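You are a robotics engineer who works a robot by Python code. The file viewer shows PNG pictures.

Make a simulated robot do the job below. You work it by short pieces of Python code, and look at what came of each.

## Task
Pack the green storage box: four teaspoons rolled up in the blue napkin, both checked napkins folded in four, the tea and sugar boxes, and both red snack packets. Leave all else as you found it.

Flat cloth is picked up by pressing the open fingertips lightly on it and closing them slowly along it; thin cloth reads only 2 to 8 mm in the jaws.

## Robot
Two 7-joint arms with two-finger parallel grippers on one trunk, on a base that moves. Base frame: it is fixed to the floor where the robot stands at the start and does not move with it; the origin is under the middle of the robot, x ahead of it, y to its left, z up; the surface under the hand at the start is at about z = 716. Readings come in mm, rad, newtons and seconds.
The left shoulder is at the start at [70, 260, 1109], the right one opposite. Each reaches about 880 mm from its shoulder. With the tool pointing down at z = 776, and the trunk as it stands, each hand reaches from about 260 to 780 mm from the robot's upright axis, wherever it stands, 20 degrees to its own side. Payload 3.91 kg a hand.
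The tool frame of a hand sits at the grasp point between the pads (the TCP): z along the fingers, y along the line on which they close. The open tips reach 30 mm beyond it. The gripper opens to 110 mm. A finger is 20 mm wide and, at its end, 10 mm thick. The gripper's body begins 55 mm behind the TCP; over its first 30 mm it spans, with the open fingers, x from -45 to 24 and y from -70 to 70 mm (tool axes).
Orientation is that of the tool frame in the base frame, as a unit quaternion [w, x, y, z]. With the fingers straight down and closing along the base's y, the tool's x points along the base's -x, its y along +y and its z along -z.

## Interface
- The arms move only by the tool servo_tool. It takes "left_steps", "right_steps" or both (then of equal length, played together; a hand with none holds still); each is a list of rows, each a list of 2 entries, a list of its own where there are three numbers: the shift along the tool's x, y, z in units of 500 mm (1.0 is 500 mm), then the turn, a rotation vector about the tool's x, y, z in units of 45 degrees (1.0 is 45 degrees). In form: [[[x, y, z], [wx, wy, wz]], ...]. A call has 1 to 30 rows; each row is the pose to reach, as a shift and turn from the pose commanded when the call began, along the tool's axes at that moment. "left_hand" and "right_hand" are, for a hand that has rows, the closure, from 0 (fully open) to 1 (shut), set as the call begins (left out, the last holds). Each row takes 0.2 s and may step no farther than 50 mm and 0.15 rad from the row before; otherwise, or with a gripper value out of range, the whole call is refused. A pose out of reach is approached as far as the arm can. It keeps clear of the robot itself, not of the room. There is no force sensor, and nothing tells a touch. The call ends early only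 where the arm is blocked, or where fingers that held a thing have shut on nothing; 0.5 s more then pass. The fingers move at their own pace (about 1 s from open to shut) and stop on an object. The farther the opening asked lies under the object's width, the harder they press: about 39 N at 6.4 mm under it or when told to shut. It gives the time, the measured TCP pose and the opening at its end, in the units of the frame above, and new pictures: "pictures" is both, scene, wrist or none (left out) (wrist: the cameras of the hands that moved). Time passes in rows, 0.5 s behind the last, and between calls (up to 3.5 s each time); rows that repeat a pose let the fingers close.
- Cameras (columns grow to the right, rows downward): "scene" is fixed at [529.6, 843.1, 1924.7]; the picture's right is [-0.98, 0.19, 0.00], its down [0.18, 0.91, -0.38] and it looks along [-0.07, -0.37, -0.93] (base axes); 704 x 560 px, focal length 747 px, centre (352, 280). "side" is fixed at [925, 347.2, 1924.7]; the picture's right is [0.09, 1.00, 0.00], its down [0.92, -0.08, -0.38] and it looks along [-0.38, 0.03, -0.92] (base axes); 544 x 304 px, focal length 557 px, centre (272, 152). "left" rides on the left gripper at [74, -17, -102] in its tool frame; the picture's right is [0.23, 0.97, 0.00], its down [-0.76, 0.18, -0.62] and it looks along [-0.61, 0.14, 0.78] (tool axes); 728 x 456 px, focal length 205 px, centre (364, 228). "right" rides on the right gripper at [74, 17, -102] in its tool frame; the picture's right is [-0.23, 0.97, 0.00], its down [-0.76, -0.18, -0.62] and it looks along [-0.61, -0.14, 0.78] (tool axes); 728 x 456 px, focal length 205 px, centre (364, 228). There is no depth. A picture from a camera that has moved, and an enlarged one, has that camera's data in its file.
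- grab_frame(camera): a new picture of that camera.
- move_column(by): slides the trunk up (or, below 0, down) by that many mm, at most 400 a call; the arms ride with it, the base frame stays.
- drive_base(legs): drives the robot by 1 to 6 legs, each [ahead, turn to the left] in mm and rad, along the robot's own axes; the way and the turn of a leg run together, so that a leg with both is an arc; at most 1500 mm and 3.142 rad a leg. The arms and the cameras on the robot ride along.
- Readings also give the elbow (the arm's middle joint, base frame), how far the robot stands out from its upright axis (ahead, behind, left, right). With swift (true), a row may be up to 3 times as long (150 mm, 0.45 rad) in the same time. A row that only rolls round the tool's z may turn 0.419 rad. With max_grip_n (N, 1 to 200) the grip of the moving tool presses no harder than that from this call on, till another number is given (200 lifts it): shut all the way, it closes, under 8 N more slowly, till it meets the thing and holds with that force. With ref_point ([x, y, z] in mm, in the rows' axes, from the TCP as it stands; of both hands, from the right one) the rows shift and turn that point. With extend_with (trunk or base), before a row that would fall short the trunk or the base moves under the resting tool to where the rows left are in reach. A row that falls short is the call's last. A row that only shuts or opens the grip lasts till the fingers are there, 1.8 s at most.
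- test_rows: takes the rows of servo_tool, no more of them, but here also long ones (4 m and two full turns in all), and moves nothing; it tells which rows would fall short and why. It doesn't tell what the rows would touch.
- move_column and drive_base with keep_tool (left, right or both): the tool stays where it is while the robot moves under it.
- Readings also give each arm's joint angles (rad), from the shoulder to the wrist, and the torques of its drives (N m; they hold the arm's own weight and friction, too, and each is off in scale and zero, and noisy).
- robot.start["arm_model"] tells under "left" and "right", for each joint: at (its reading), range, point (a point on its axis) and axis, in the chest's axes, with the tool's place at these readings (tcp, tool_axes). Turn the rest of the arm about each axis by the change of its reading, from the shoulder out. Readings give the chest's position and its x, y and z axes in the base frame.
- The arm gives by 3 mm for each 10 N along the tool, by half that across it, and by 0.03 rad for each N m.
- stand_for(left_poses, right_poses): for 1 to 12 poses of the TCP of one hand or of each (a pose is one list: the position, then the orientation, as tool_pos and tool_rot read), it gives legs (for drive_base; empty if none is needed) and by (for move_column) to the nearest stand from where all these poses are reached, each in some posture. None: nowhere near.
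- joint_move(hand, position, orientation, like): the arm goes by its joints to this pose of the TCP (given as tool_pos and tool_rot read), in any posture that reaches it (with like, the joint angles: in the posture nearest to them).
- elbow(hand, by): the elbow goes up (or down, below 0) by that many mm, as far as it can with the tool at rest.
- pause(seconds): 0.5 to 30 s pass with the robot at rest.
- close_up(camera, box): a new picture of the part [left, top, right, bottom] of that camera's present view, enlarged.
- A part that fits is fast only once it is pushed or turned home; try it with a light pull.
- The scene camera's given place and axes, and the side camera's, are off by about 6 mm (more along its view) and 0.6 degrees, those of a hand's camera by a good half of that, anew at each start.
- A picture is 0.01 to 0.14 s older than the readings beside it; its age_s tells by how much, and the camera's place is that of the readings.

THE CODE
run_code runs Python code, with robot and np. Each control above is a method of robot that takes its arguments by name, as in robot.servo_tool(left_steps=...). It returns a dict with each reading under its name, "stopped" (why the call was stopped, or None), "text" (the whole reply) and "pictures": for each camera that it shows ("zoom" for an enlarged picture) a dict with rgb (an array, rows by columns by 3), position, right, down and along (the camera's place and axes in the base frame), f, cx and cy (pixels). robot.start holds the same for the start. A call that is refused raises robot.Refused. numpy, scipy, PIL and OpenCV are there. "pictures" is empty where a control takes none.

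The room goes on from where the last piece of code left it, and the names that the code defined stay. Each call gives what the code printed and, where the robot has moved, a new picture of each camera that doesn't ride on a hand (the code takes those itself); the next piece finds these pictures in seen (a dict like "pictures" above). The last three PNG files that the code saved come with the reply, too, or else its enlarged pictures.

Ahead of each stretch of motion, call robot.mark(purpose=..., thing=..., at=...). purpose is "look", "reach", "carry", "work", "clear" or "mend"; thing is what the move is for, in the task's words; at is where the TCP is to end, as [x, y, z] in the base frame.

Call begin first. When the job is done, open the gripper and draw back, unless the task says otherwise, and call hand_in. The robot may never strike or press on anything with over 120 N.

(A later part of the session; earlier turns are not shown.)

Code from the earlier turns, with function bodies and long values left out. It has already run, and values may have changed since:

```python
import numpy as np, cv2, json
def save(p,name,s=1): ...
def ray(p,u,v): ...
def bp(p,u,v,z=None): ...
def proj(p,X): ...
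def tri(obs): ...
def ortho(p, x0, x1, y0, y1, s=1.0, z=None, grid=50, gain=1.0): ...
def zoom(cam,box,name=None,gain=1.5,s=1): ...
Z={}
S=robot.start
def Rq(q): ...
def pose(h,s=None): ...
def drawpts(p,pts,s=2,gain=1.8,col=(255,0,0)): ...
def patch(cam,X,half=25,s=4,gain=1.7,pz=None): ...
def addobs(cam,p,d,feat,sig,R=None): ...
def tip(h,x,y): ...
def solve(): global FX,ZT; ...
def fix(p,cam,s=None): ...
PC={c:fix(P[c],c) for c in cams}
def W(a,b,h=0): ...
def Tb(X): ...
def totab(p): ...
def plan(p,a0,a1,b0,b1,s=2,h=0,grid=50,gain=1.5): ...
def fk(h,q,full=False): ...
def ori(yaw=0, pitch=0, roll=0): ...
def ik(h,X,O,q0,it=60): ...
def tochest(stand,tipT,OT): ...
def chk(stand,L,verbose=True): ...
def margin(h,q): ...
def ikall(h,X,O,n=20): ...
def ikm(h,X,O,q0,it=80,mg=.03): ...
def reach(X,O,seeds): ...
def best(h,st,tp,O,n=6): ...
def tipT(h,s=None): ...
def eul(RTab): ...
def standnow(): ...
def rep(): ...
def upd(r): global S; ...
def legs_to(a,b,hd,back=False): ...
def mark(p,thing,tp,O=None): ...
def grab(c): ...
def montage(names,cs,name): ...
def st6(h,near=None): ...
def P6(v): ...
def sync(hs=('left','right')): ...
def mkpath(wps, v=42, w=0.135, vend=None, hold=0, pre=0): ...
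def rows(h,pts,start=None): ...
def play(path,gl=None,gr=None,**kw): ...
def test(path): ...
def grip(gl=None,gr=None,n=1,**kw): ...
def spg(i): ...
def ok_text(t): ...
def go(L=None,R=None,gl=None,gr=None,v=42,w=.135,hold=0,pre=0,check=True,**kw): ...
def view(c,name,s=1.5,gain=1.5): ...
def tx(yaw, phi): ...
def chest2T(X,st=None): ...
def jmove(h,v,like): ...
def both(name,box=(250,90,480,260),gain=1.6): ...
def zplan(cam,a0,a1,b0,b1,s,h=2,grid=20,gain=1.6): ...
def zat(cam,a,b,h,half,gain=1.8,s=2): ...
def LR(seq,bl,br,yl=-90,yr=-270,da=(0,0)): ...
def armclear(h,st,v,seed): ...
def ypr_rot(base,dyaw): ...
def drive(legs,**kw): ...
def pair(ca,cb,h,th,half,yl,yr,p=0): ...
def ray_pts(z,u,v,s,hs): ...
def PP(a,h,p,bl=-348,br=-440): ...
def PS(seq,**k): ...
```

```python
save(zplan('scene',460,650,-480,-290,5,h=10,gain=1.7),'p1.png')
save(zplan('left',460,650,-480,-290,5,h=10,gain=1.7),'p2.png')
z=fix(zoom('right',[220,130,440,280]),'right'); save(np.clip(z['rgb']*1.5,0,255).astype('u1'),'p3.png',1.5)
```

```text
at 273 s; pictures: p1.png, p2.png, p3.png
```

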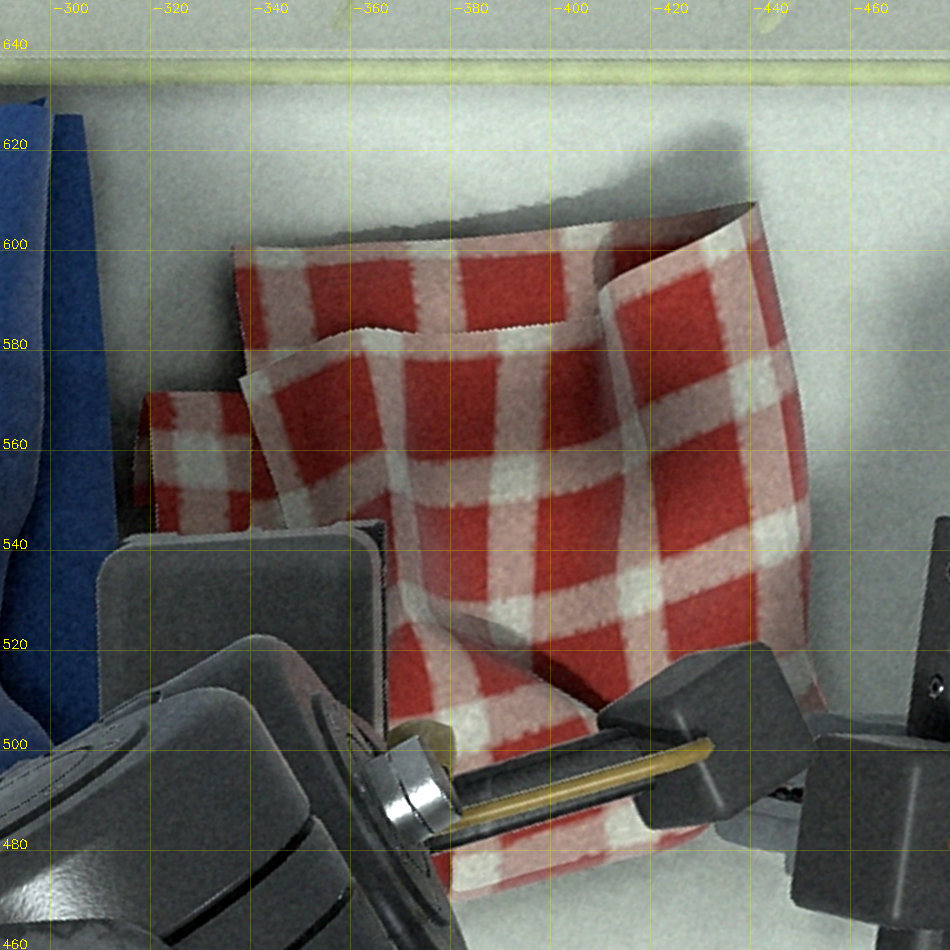

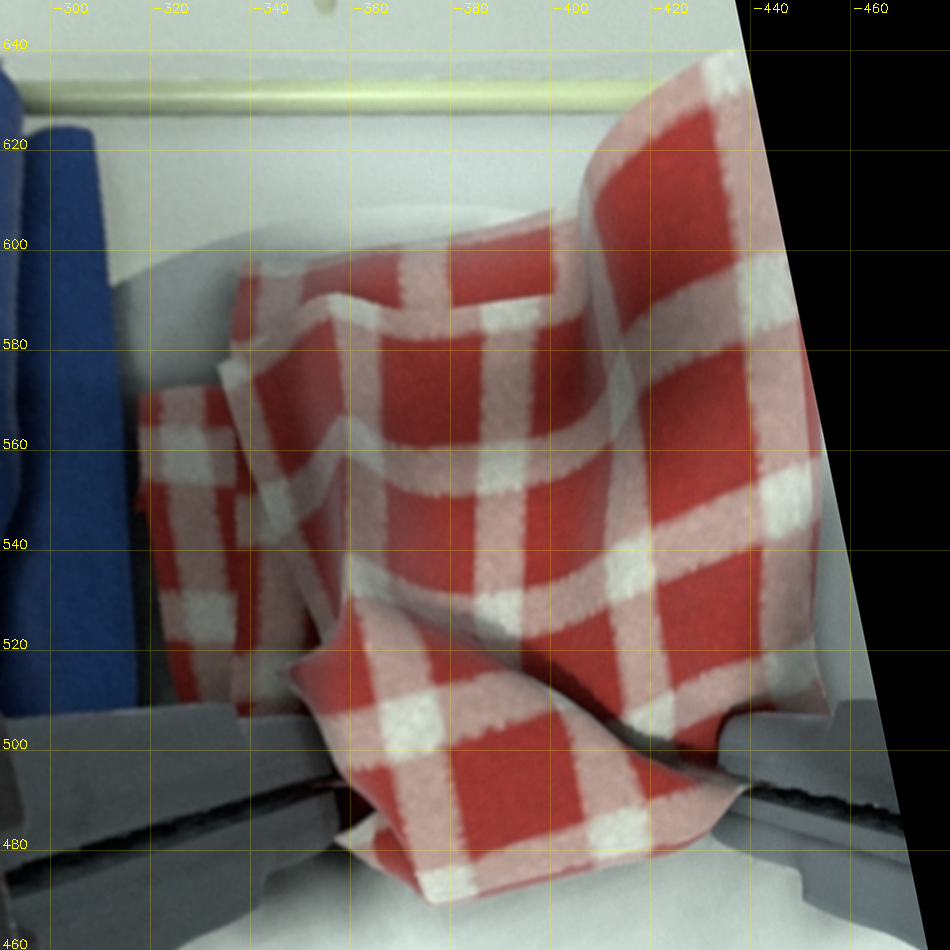

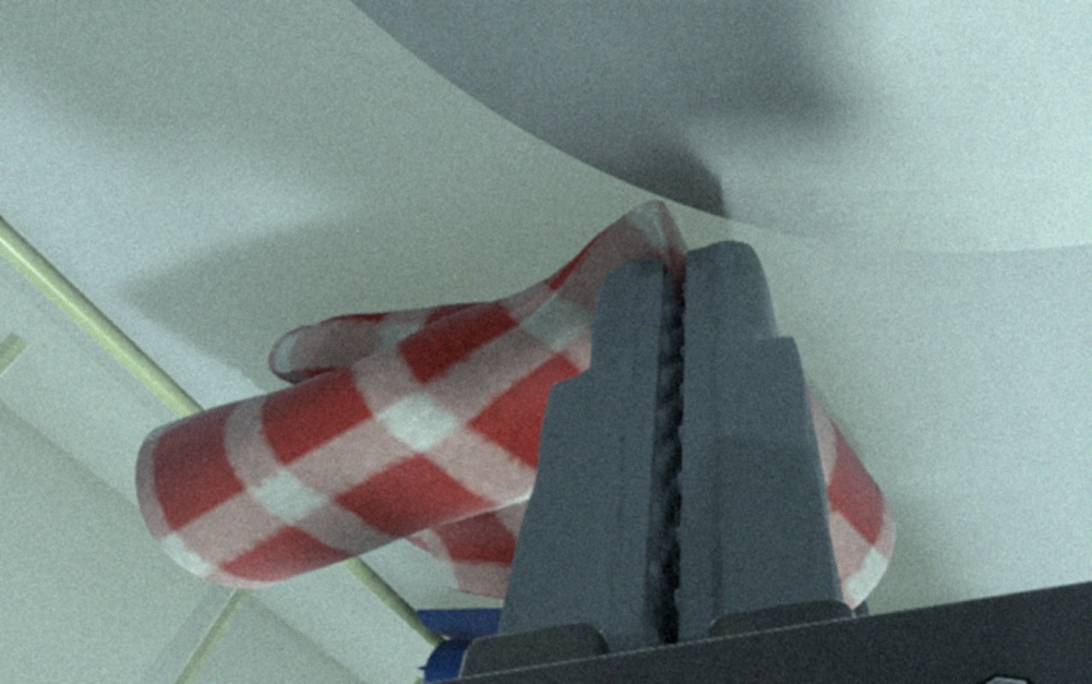

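```python
mark('mend','red checked napkin',(632,-348,126))
go(**PS([(503,55,17),(535,108,22),(590,132,27),(632,126,30)]),v=[20,24,26,20])
rep()
view('left','l.png',1.6,1.3); view('right','r.png',1.6,1.3)
z=fix(zoom('right',[300,70,500,290]),'right'); Z['right']=z; save(np.clip(z['rgb']*1.5,0,255).astype('u1'),'p3.png',1.5)
```

```text
t 276.0 stopped None stand [-137.1 -509.     8.1 1108.7]
  left tip [ 630.5 -349.5  127.8] ypr [ 89.8  30.2 -19.9] gap 2.0 cmd-meas [ 1.6  1.5 -1.8] q [ 1.7   0.11 -2.11  0.94 -0.59  0.22 -2.12]
  right tip [ 631.1 -441.9  128.1] ypr [90.1 30.1 12. ] gap 1.9 cmd-meas [ 0.9  1.9 -2.1] q [ 1.73 -0.02 -2.1   0.95 -0.84  0.01  1.29]
at 277 s; pictures: scene, side, l.png, r.png, p3.png
```

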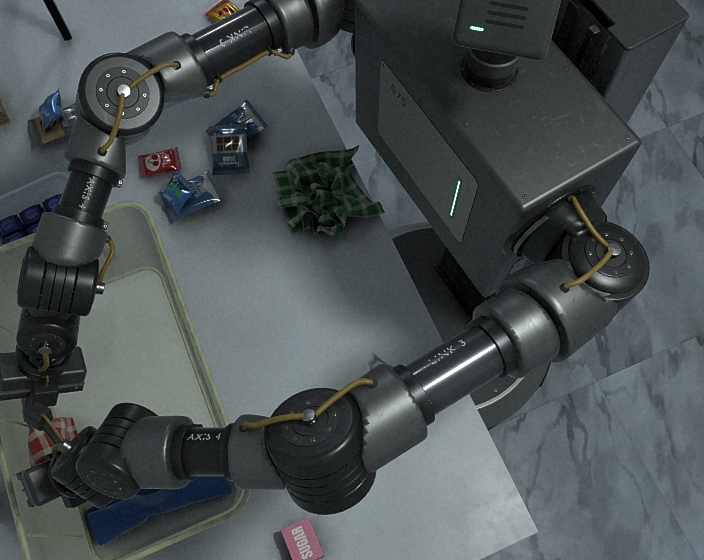

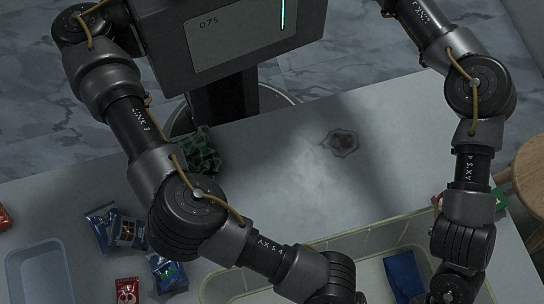

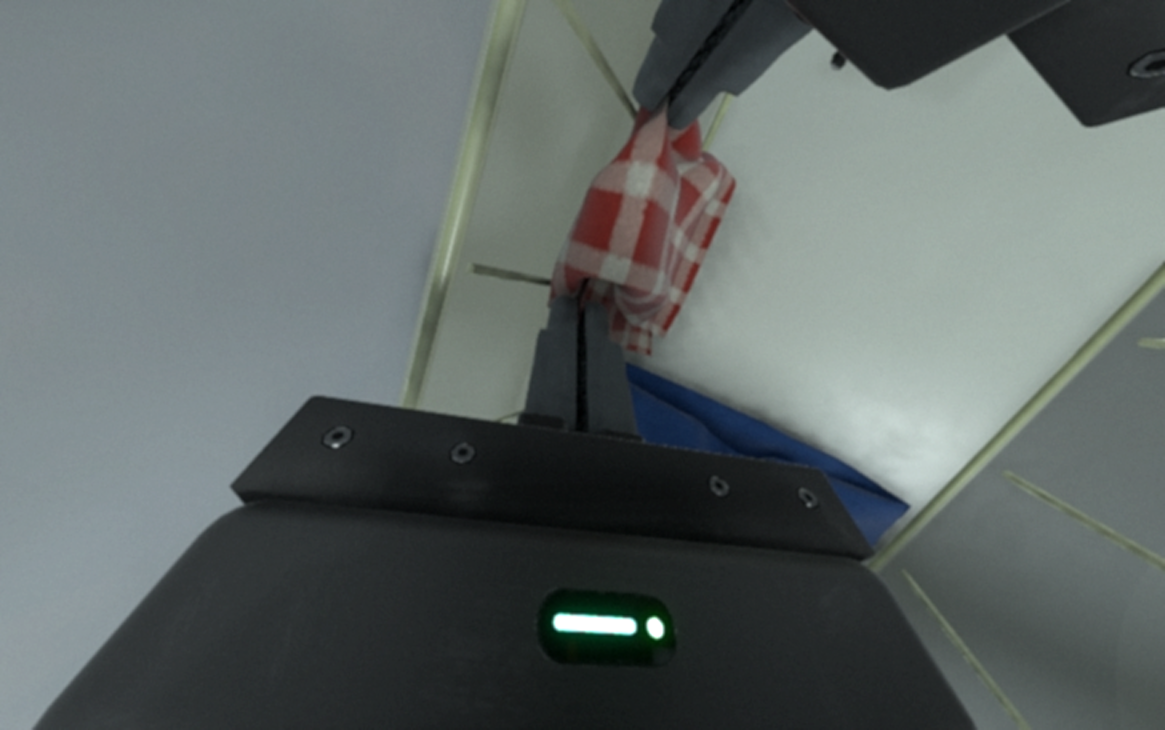

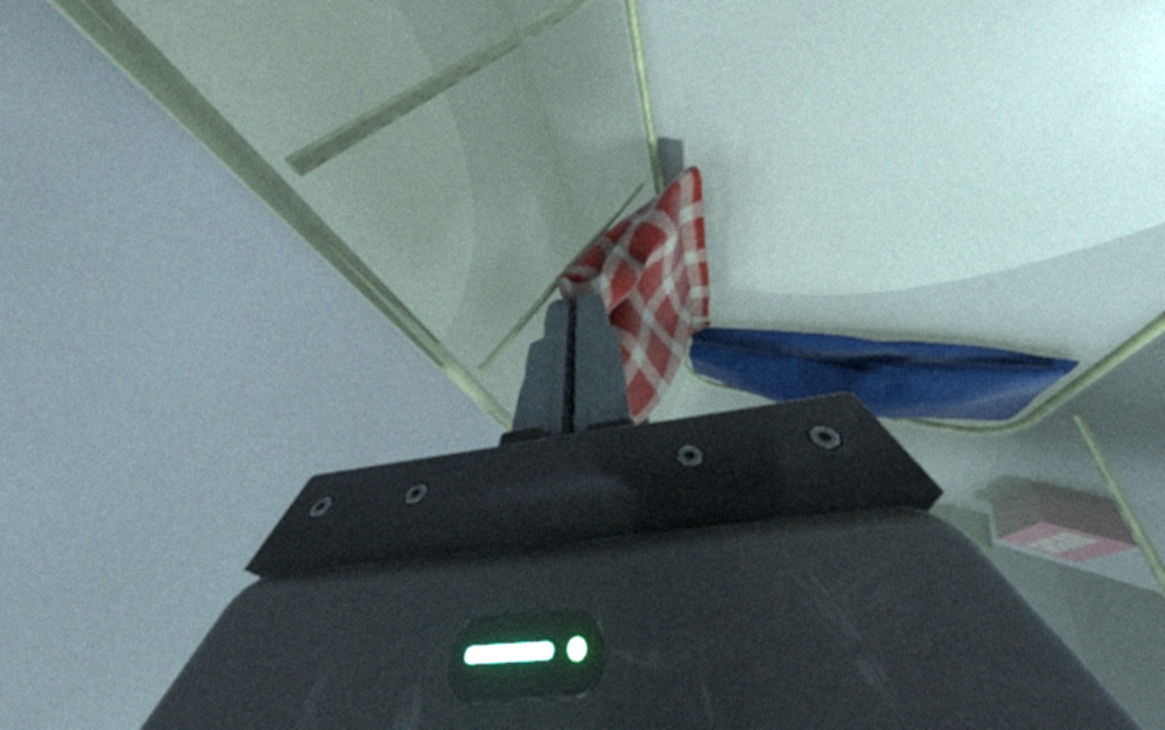

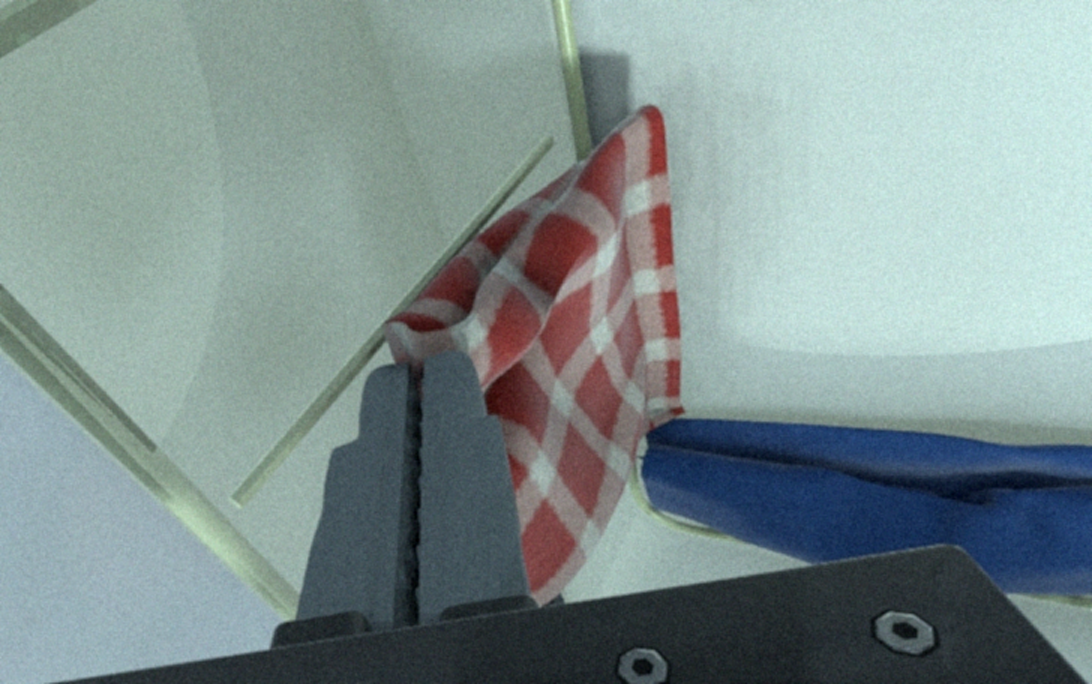

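```python
zr=Z['right']; pl=PC['left']
zl=fix(zoom('left',[330,60,500,240]),'left'); save(np.clip(zl['rgb']*1.5,0,255).astype('u1'),'p2.png',1.5)
for a,b in [((652,107),(735,180)),((683,411),(650,355))]:
    X,e=tri([(zr,a[0]/1.5,a[1]/1.5),(pl,b[0]/1.6,b[1]/1.6)]); print(Tb(X).round(1),np.round(e,1))
save(zat('scene',610,-390,50,100,1.8,1.4),'s2.png')
```

```text
[ 609.  -451.4   19.6] [1.3 1.3]
[ 607.8 -323.8   11.8] [1. 1.]
at 277 s; pictures: p2.png, s2.png
```

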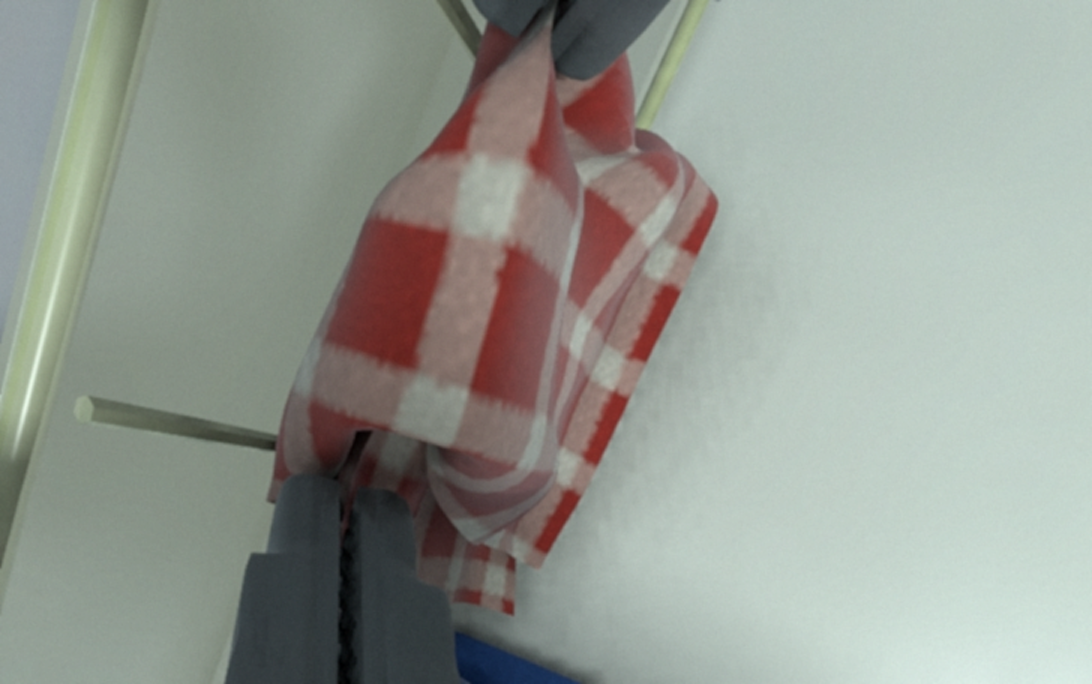

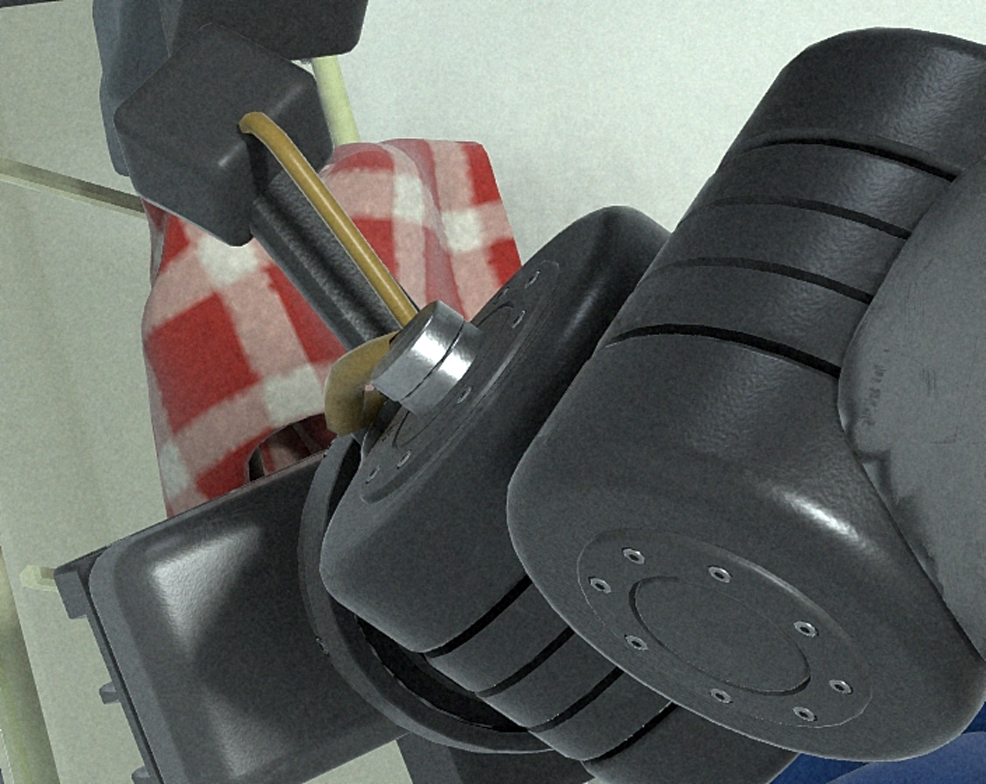

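```python
go(**PS([(628,111,30),(605,105,30),(548,103,28)]),v=[12,14,16])
rep()
zl=fix(zoom('left',[240,40,480,260]),'left'); save(np.clip(zl['rgb']*1.5,0,255).astype('u1'),'p2.png',1.5)
z=fix(zoom('right',[280,70,480,290]),'right'); Z['right']=z; save(np.clip(z['rgb']*1.5,0,255).astype('u1'),'p3.png',1.5)
save(zat('scene',580,-390,30,110,1.8,1.4),'s2.png')
```

```text
t 278.9 stopped None stand [-136.8 -508.8    8.1 1109. ]
  left tip [ 546.6 -348.7  104.6] ypr [ 90.  28. -20.] gap 2.0 cmd-meas [ 1.4  0.7 -1.6] q [ 1.73  0.29 -2.07  1.4  -0.61 -0.03 -2.01]
  right tip [ 547.4 -441.2  104.8] ypr [90.2 28.1 12. ] gap 1.9 cmd-meas [ 0.7  1.2 -1.8] q [ 1.77  0.06 -2.07  1.36 -0.89 -0.19  1.52]
at 279 s; pictures: scene, side, p2.png, p3.png, s2.png
```

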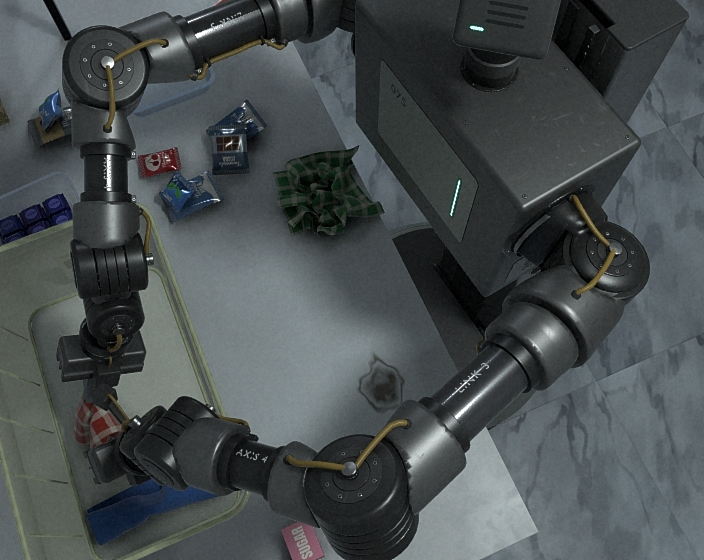

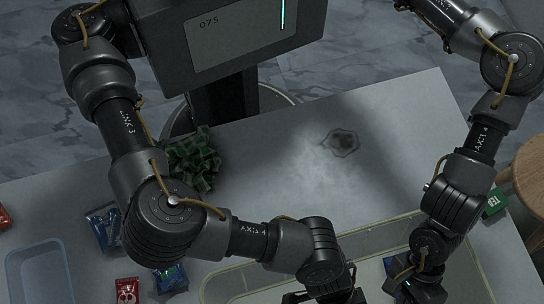

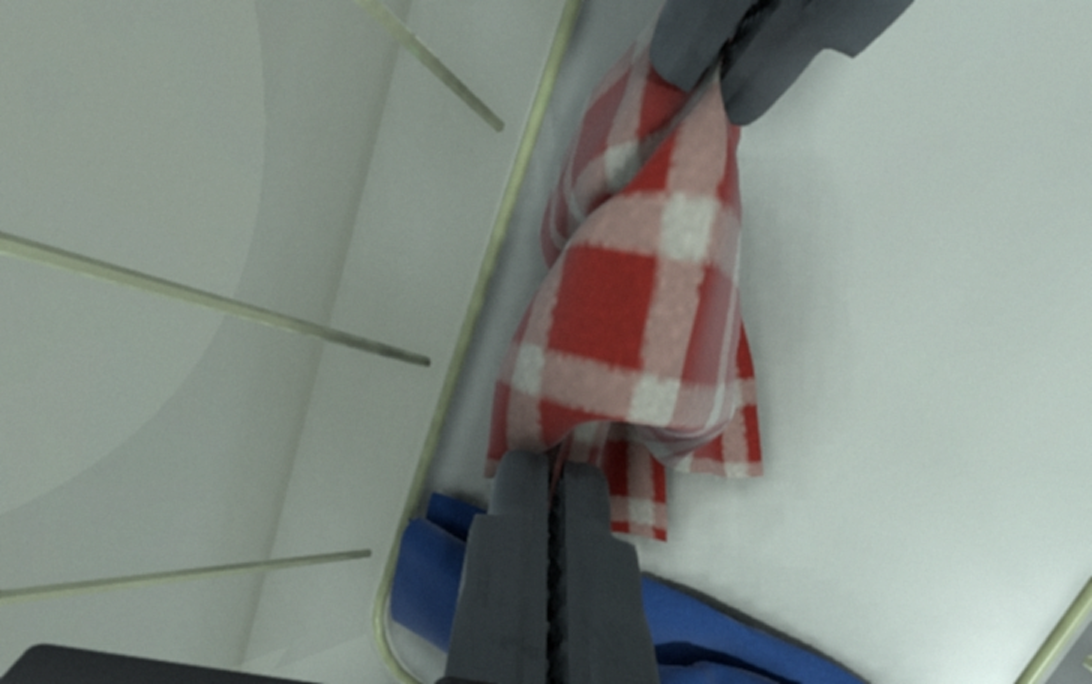

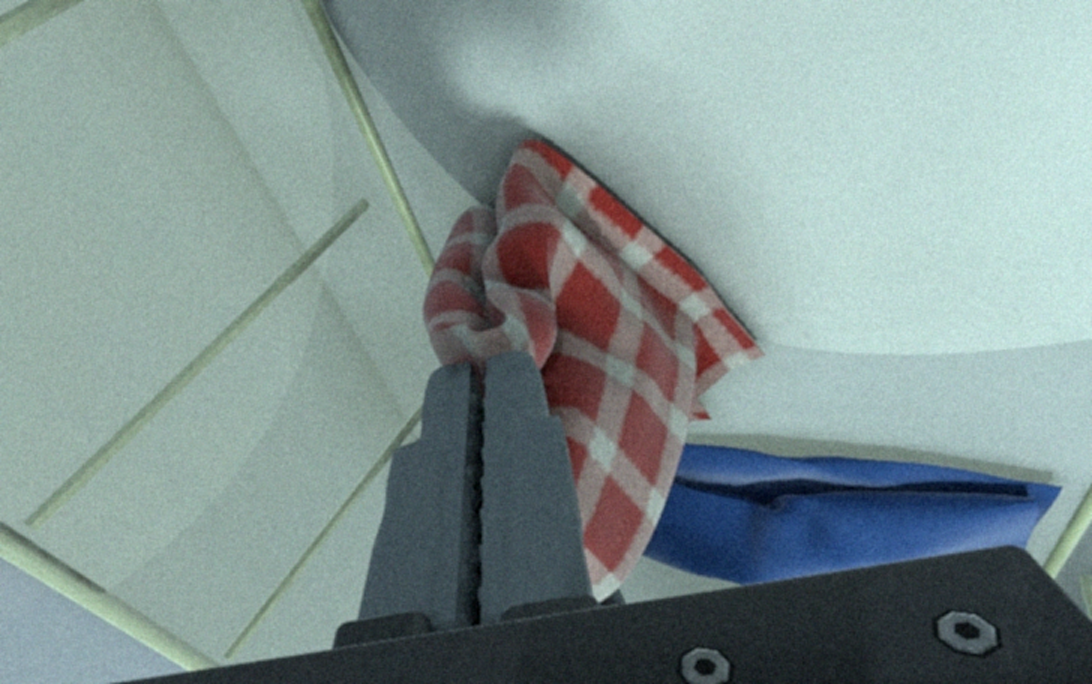

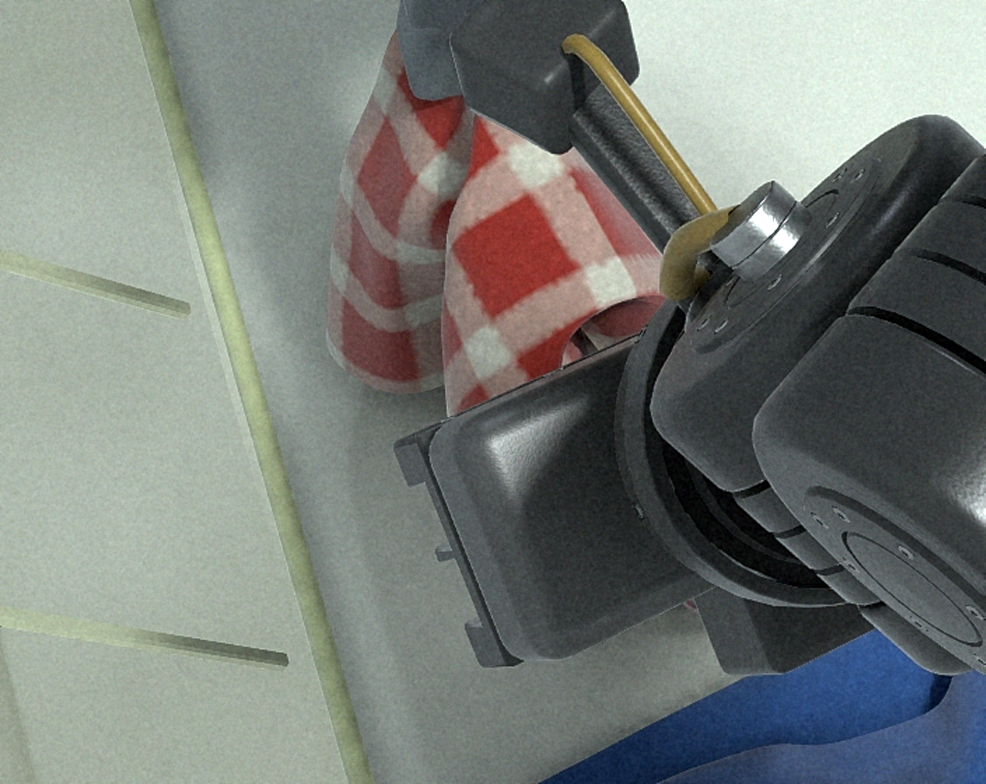

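```python
zr=Z['right']
for a,b in [((762,352),(762,475)),((710,418),(666,540))]:
    X,e=tri([(zr,a[0]/1.5,a[1]/1.5),(zl,b[0]/1.5,b[1]/1.5)]); print(Tb(X).round(1),np.round(e,1))
for u,v in [(525,140),(600,180),(690,262)]: print(Tb(bp(zr,u/1.5,v/1.5,715+5)).round(1))
qL=np.array(S['left_joint angles']);qR=np.array(S['right_joint angles']); st=standnow()
for a,h,p in [(330,290,0),(340,225,-10),(445,90,-5),(445,90,-15),(530,14,0),(530,14,-10),(530,14,-20),(690,290,40),(690,230,45)]:
    print('  ',a,h,p,'L',armclear('left',st,[a,-348,h,-270,p,-20],qL)[:4],'R',armclear('right',st,[a,-440,h,-270,p,12],qR)[:4])
```

```text
[ 509.8 -367.3    1.9] [0.8 0.8]
[ 530.7 -331.1    2.3] [0.6 0.6]
[ 578.8 -453.5    5. ]
[ 557.  -438.2    5. ]
[ 531.8 -407.7    5. ]
   330 290 0 L (array([ 2.16,  0.47, -1.87,  1.88, -1.  ,  0.57, -1.71]), np.float64(0.0), 'rimdist', 149) R (array([ 2.1 ,  0.17, -1.68,  1.78, -1.22,  0.46,  1.86]), np.float64(0.3), 'rimdist', 150)
   340 225 -10 L (array([ 2.02,  0.39, -1.95,  1.71, -1.01,  0.67, -1.86]), np.float64(0.1), 'rimdist', 82) R (array([ 1.95,  0.16, -1.75,  1.65, -1.17,  0.52,  1.71]), np.float64(0.1), 'rimdist', 83)
   445 90 -5 L (array([ 1.76,  0.2 , -2.13,  1.25, -0.86,  0.6 , -2.1 ]), np.float64(0.1), 'rimdist', 81) R (array([ 1.74,  0.06, -2.  ,  1.25, -1.02,  0.41,  1.41]), np.float64(0.1), 'rimdist', 81)
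   445 90 -15 L (array([ 1.74,  0.05, -2.28,  0.96, -0.92,  0.95, -2.24]), np.float64(0.2), 'rimdist', 94) R (array([ 1.72, -0.04, -2.09,  0.98, -1.08,  0.72,  1.24]), np.float64(0.1), 'rimdist', 93)
   530 14 0 L (array([ 1.54, -0.05, -2.32,  0.62, -0.73,  0.82, -2.25]), np.float64(0.3), 'rimdist', 141) R (array([ 1.56, -0.13, -2.21,  0.68, -0.91,  0.56,  1.17]), np.float64(0.1), 'rimdist', 158)
   530 14 -10 L (array([ 1.44, -0.19, -2.54,  0.24, -0.72,  1.29, -2.24]), np.float64(43.1), 'rimdist', 121) R (array([ 1.46, -0.29, -2.54,  0.26, -0.86,  1.11,  1.15]), np.float64(14.9), 'rimdist', 132)
   530 14 -20 L (array([ 1.46, -0.15, -2.54,  0.29, -0.44,  1.49, -1.95]), np.float64(111.6), 'rimdist', 124) R (array([ 1.49, -0.23, -2.54,  0.35, -0.61,  1.33,  1.41]), np.float64(86.3), 'rimdist', 140)
   690 290 40 L (array([ 1.87,  0.  , -2.09,  0.67, -0.66,  0.35, -2.14]), np.float64(0.0), 'rimdist', 314) R (array([ 1.91, -0.13, -2.14,  0.65, -0.9 ,  0.18,  1.19]), np.float64(0.1), 'rimdist', 316)
   690 230 45 L (array([ 1.78,  0.09, -2.06,  0.88, -0.55,  0.08, -2.12]), np.float64(0.1), 'rimdist', 258) R (array([ 1.83, -0.07, -2.13,  0.86, -0.81, -0.09,  1.28]), np.float64(0.1), 'rimdist', 262)
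at 279 s; pictures: none, as the robot has not moved
```

```python
mark('mend','red checked napkin',(712,-348,305))
seq=[(552,190,31),(590,290,37),(650,308,42),(712,303,46)]
go(**PS(seq),v=32)
rep()
view('left','l.png',1.6,1.3); view('right','r.png',1.6,1.3)
```

```text
t 282.1 stopped None stand [-142.3 -509.1    8.1 1108.1]
  left tip [ 700.8 -349.   305.8] ypr [ 90.   45.1 -19.9] gap 1.9 cmd-meas [10.9  0.9 -3.1] q [ 1.86 -0.01 -2.07  0.65 -0.63  0.28 -2.14]
  right tip [ 700.9 -442.   306.2] ypr [89.6 45.5 11.6] gap 1.9 cmd-meas [10.9  1.9 -3.4] q [ 1.91 -0.14 -2.14  0.65 -0.87  0.09  1.2 ]
at 282 s; pictures: scene, side, l.png, r.png
```

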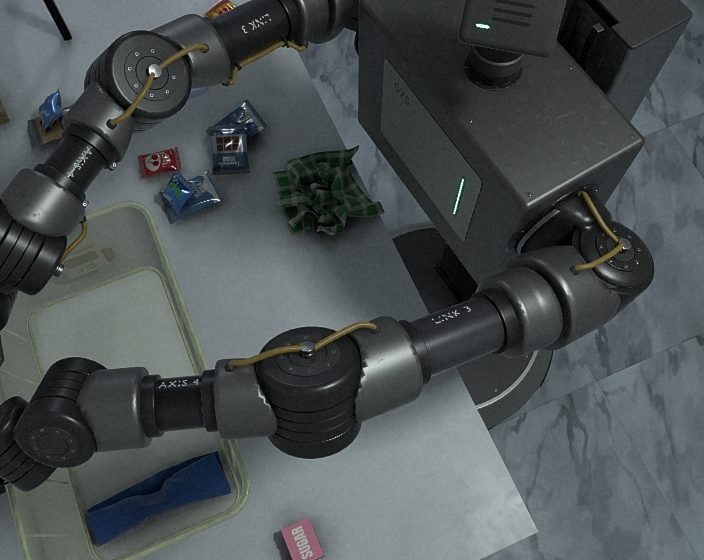

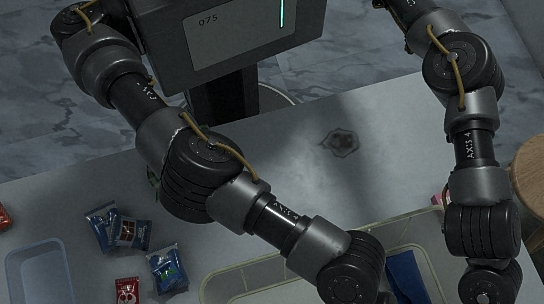

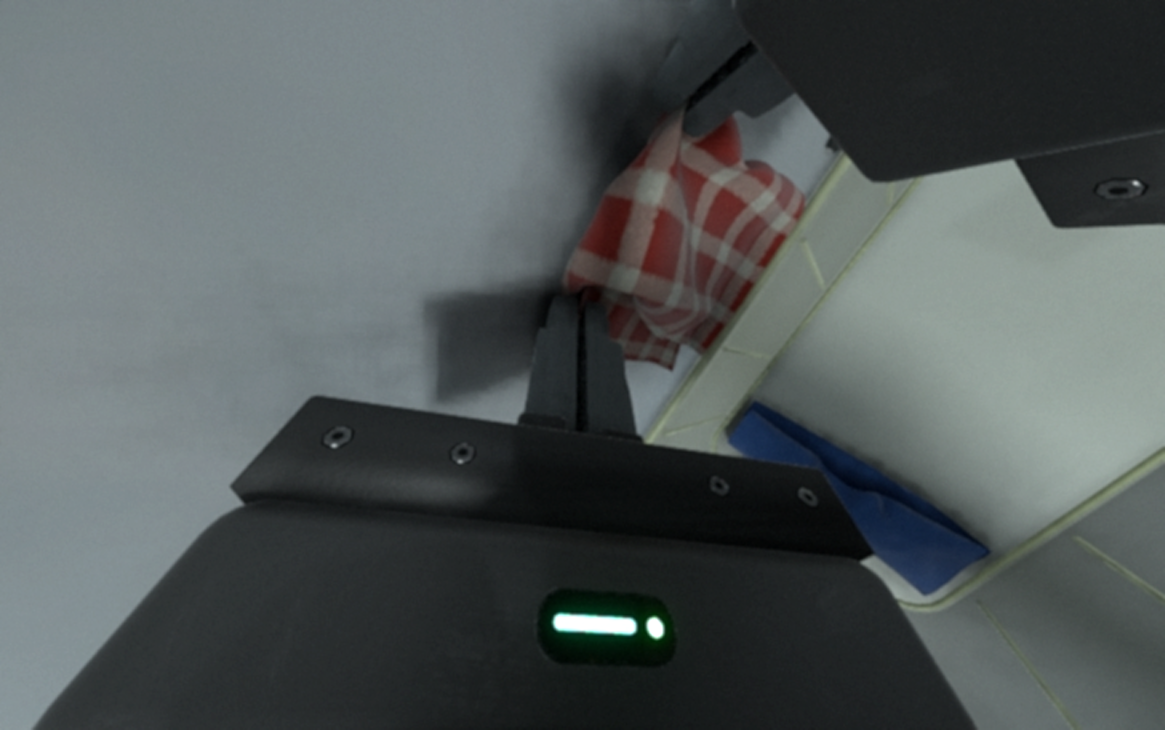

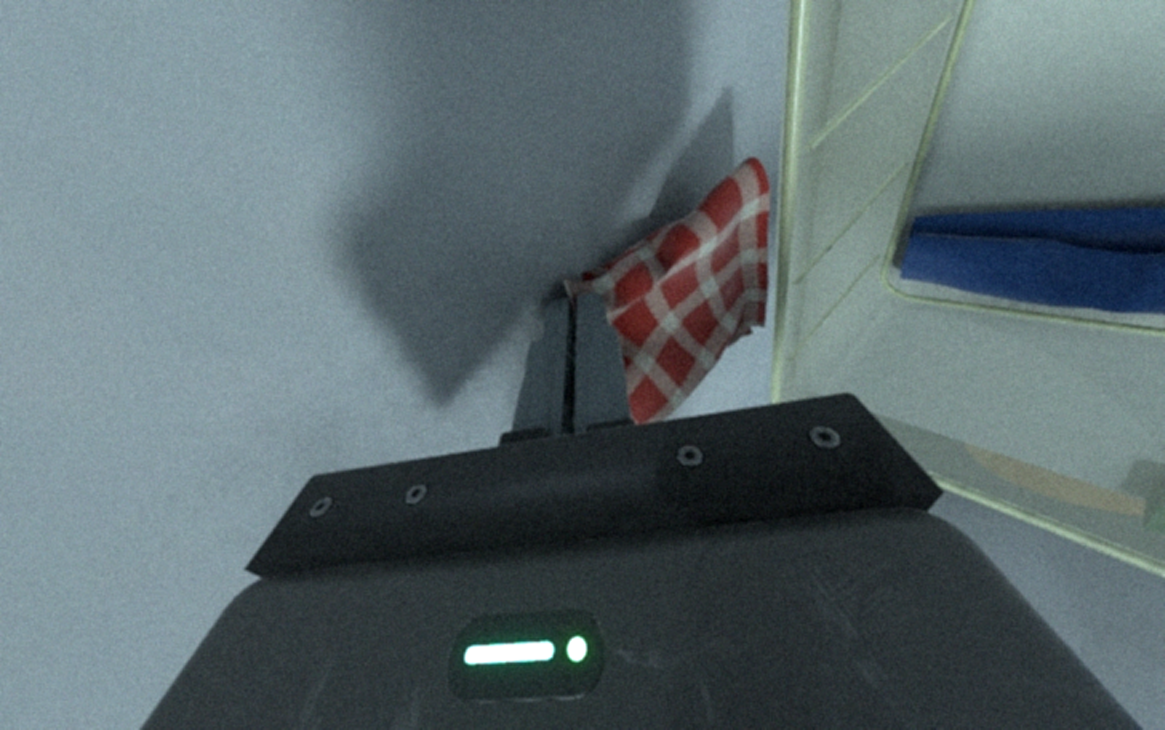

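```python
print(S['left_joint torques'],S['right_joint torques'])
mark('mend','red checked napkin',(692,-348,303))
go(**PS([(692,303,46)]),v=25,check=False)
rep()
print(S['left_joint torques'],S['right_joint torques'])
zl=fix(zoom('left',[330,50,560,270]),'left'); save(np.clip(zl['rgb']*1.5,0,255).astype('u1'),'p2.png',1.5)
zr=fix(zoom('right',[330,50,560,290]),'right'); save(np.clip(zr['rgb']*1.5,0,255).astype('u1'),'p3.png',1.5)
```

```text
[29.44, 2.48, 5.97, -9.03, 4.49, -2.79, -0.12] [32.61, 5.2, 2.62, -9.05, 3.46, -3.38, -0.13]
t 283.3 stopped None stand [-136.7 -509.     8.1 1108.3]
  left tip [ 691.1 -349.1  304.8] ypr [ 89.8  46.  -20.1] gap 2.0 cmd-meas [ 0.9  1.1 -1.8] q [ 1.89  0.07 -2.03  0.84 -0.63  0.16 -2.11]
  right tip [ 691.3 -441.9  304.9] ypr [89.8 46.4 11.9] gap 1.9 cmd-meas [ 0.8  1.8 -1.8] q [ 1.94 -0.08 -2.09  0.82 -0.89 -0.02  1.26]
[23.46, 2.33, 5.96, -4.31, 1.21, -0.43, 0.03] [27.48, 3.34, 3.0, -4.47, 0.48, -1.09, -0.01]
at 284 s; pictures: scene, side, p2.png, p3.png
```

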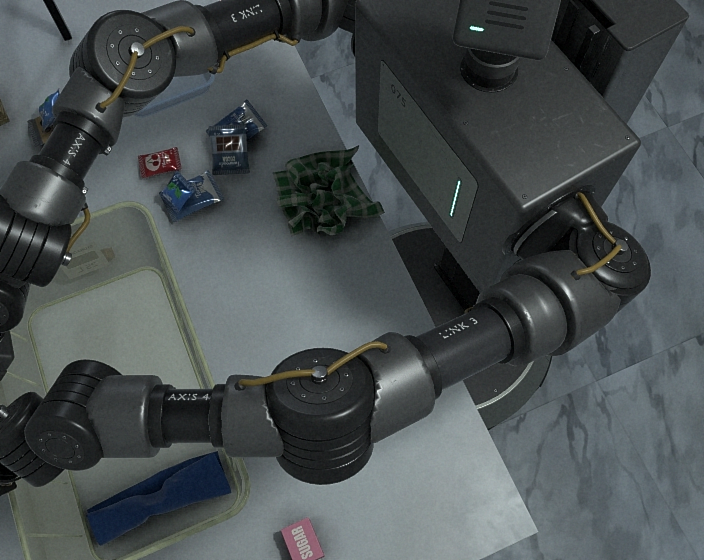

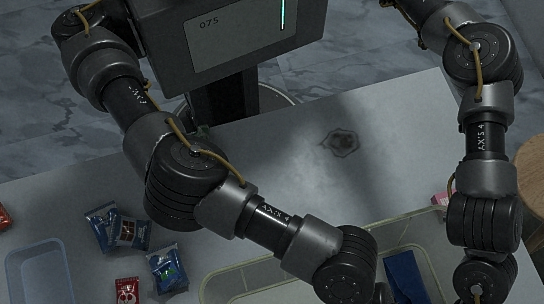

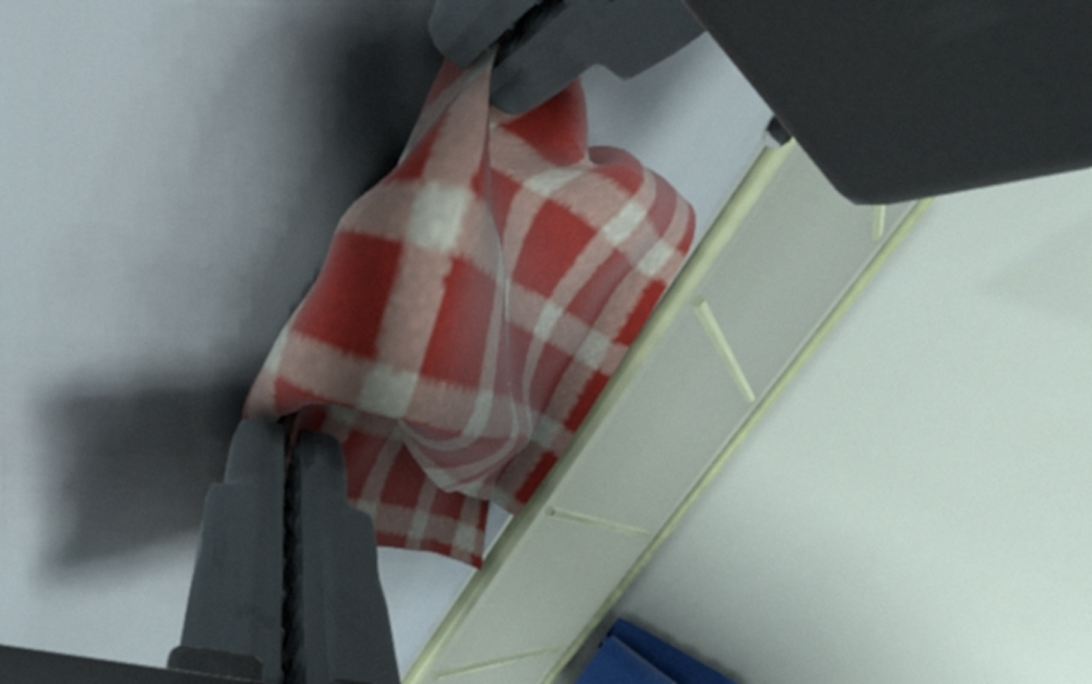

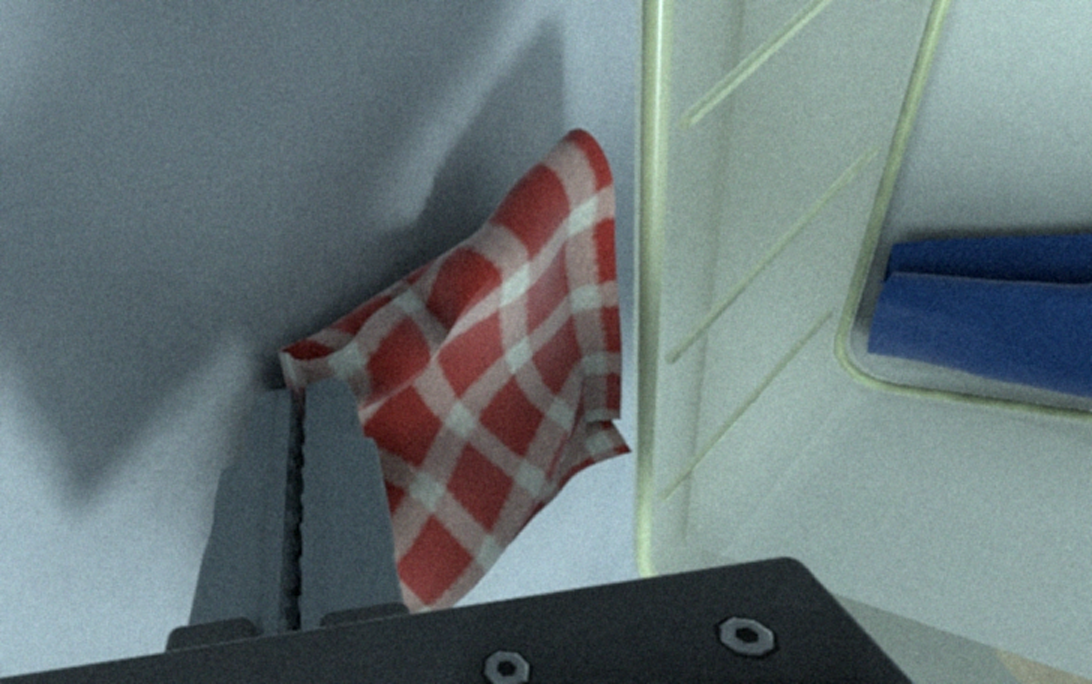

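```python
for a,b in [((629,451),(484,570)),((620,418),(515,515)),((580,130),(692,205))]:
    X,e=tri([(zr,a[0]/1.5,a[1]/1.5),(zl,b[0]/1.5,b[1]/1.5)]); print(Tb(X).round(1),np.round(e,1))
for h in (170,177,185):
    print(h,[Tb(bp(zr,u/1.5,v/1.5,715+h)).round(0) for u,v in [(642,100),(668,100),(637,400),(660,400)]],[Tb(bp(zl,u/1.5,v/1.5,715+h)).round(0) for u,v in [(690,255),(715,265),(520,510),(538,520)]])
```

```text
[ 668.3 -327.5  188.3] [1.5 1.5]
[ 668.6 -351.9  194.5] [1.5 1.5]
[ 676.1 -457.7  197.6] [1.6 1.6]
170 [array([ 674., -452.,  170.]), array([ 667., -452.,  170.]), array([ 675., -339.,  170.]), array([ 666., -341.,  170.])] [array([ 674., -452.,  170.]), array([ 665., -452.,  170.]), array([ 673., -351.,  170.]), array([ 665., -351.,  170.])]
177 [array([ 671., -455.,  177.]), array([ 664., -454.,  177.]), array([ 672., -346.,  177.]), array([ 663., -348.,  177.])] [array([ 672., -450.,  177.]), array([ 663., -450.,  177.]), array([ 671., -352.,  177.]), array([ 663., -352.,  177.])]
185 [array([ 668., -458.,  185.]), array([ 661., -458.,  185.]), array([ 668., -353.,  185.]), array([ 660., -356.,  185.])] [array([ 670., -448.,  185.]), array([ 662., -448.,  185.]), array([ 669., -353.,  185.]), array([ 662., -353.,  185.])]
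at 284 s; pictures: none, as the robot has not moved
```

```python
go(**PS([(696.5,296,46),(696.5,250,46)]),v=[10,16])
rep()
print(S['left_joint torques'],S['right_joint torques'])
zl=fix(zoom('left',[330,50,600,300]),'left'); save(np.clip(zl['rgb']*1.5,0,255).astype('u1'),'p2.png',1.5)
zr=fix(zoom('right',[330,50,600,300]),'right'); save(np.clip(zr['rgb']*1.5,0,255).astype('u1'),'p3.png',1.5)
```

```text
t 285.4 stopped None stand [-137.  -509.     8.1 1108.2]
  left tip [ 695.4 -349.2  251.7] ypr [ 89.8  45.9 -20. ] gap 2.0 cmd-meas [ 1.   1.1 -1.7] q [ 1.81  0.07 -2.05  0.84 -0.57  0.1  -2.12]
  right tip [ 695.4 -441.4  251.6] ypr [89.8 46.4 11.9] gap 1.9 cmd-meas [ 1.2  1.3 -1.5] q [ 1.87 -0.08 -2.14  0.84 -0.81 -0.07  1.29]
[24.21, 1.88, 6.31, -4.14, 1.33, -0.41, 0.0] [27.99, 2.36, 3.8, -4.73, 0.29, -0.96, -0.03]
at 286 s; pictures: scene, side, p2.png, p3.png
```

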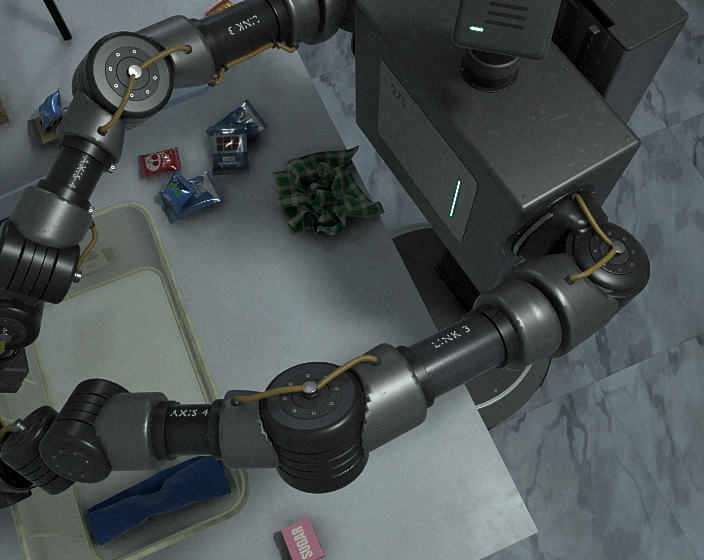

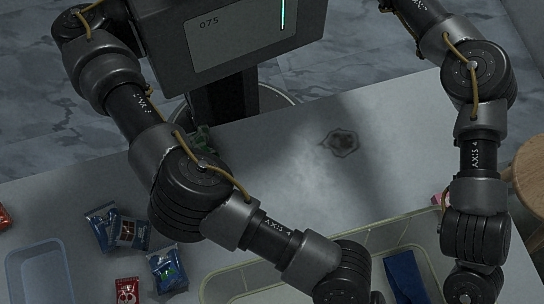

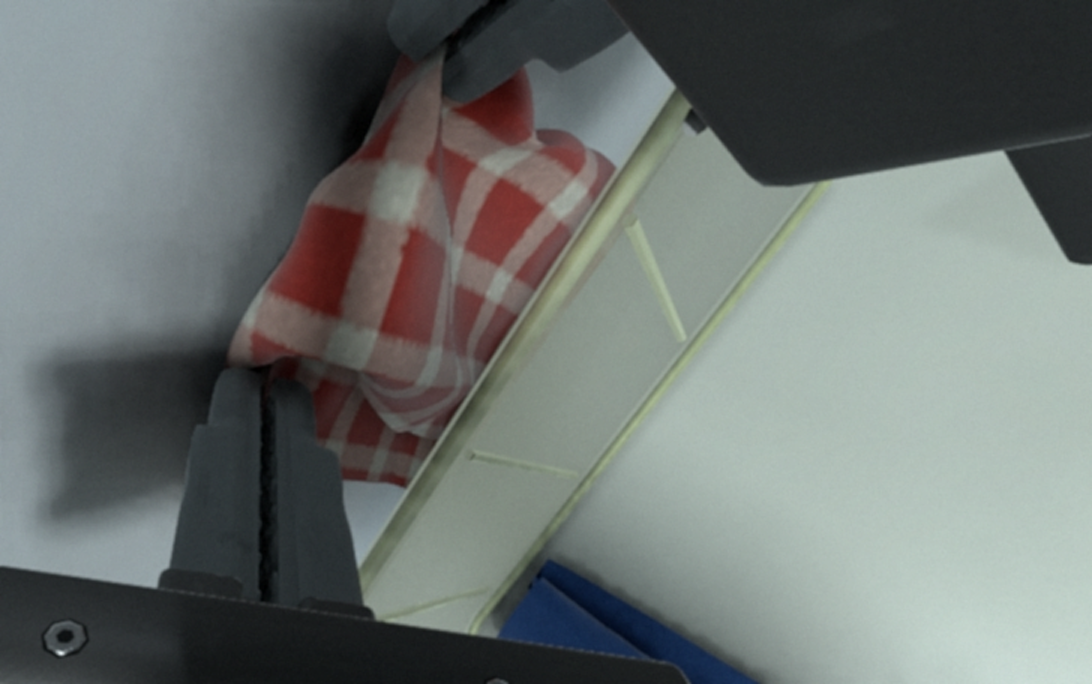

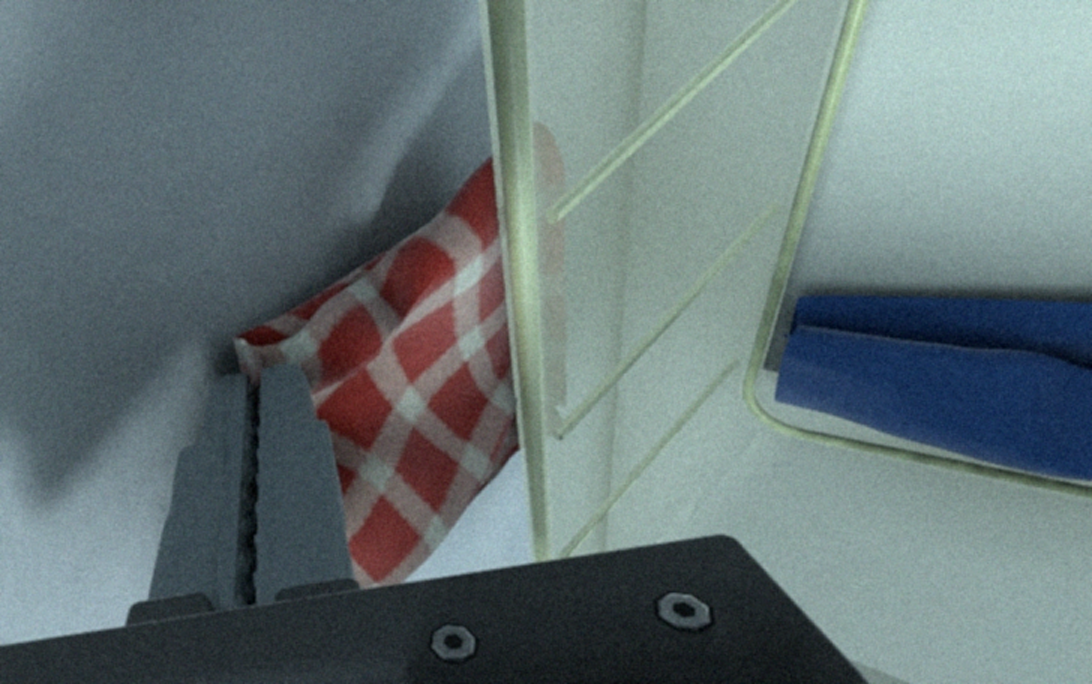

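```python
mark('work','red checked napkin',(600,-348,128))
go(**PS([(668,236,42),(630,196,36),(610,155,31),(600,128,28)]),v=20)
rep()
view('left','l.png',1.6,1.3); view('right','r.png',1.6,1.3)
save(zat('scene',620,-390,150,110,1.8,1.4),'s2.png')
```

```text
t 288.3 stopped None stand [-136.9 -508.9    8.1 1108.5]
  left tip [ 598.3 -348.6  129.2] ypr [ 89.7  27.8 -20. ] gap 2.0 cmd-meas [ 1.6  0.6 -1.2] q [ 1.73  0.18 -2.05  1.12 -0.65  0.15 -2.1 ]
  right tip [ 599.  -441.4  129.6] ypr [90.2 28.2 12.1] gap 1.9 cmd-meas [ 1.   1.5 -1.6] q [ 1.77  0.02 -2.07  1.11 -0.88 -0.04  1.37]
at 291 s; pictures: scene, side, l.png, r.png, s2.png
```

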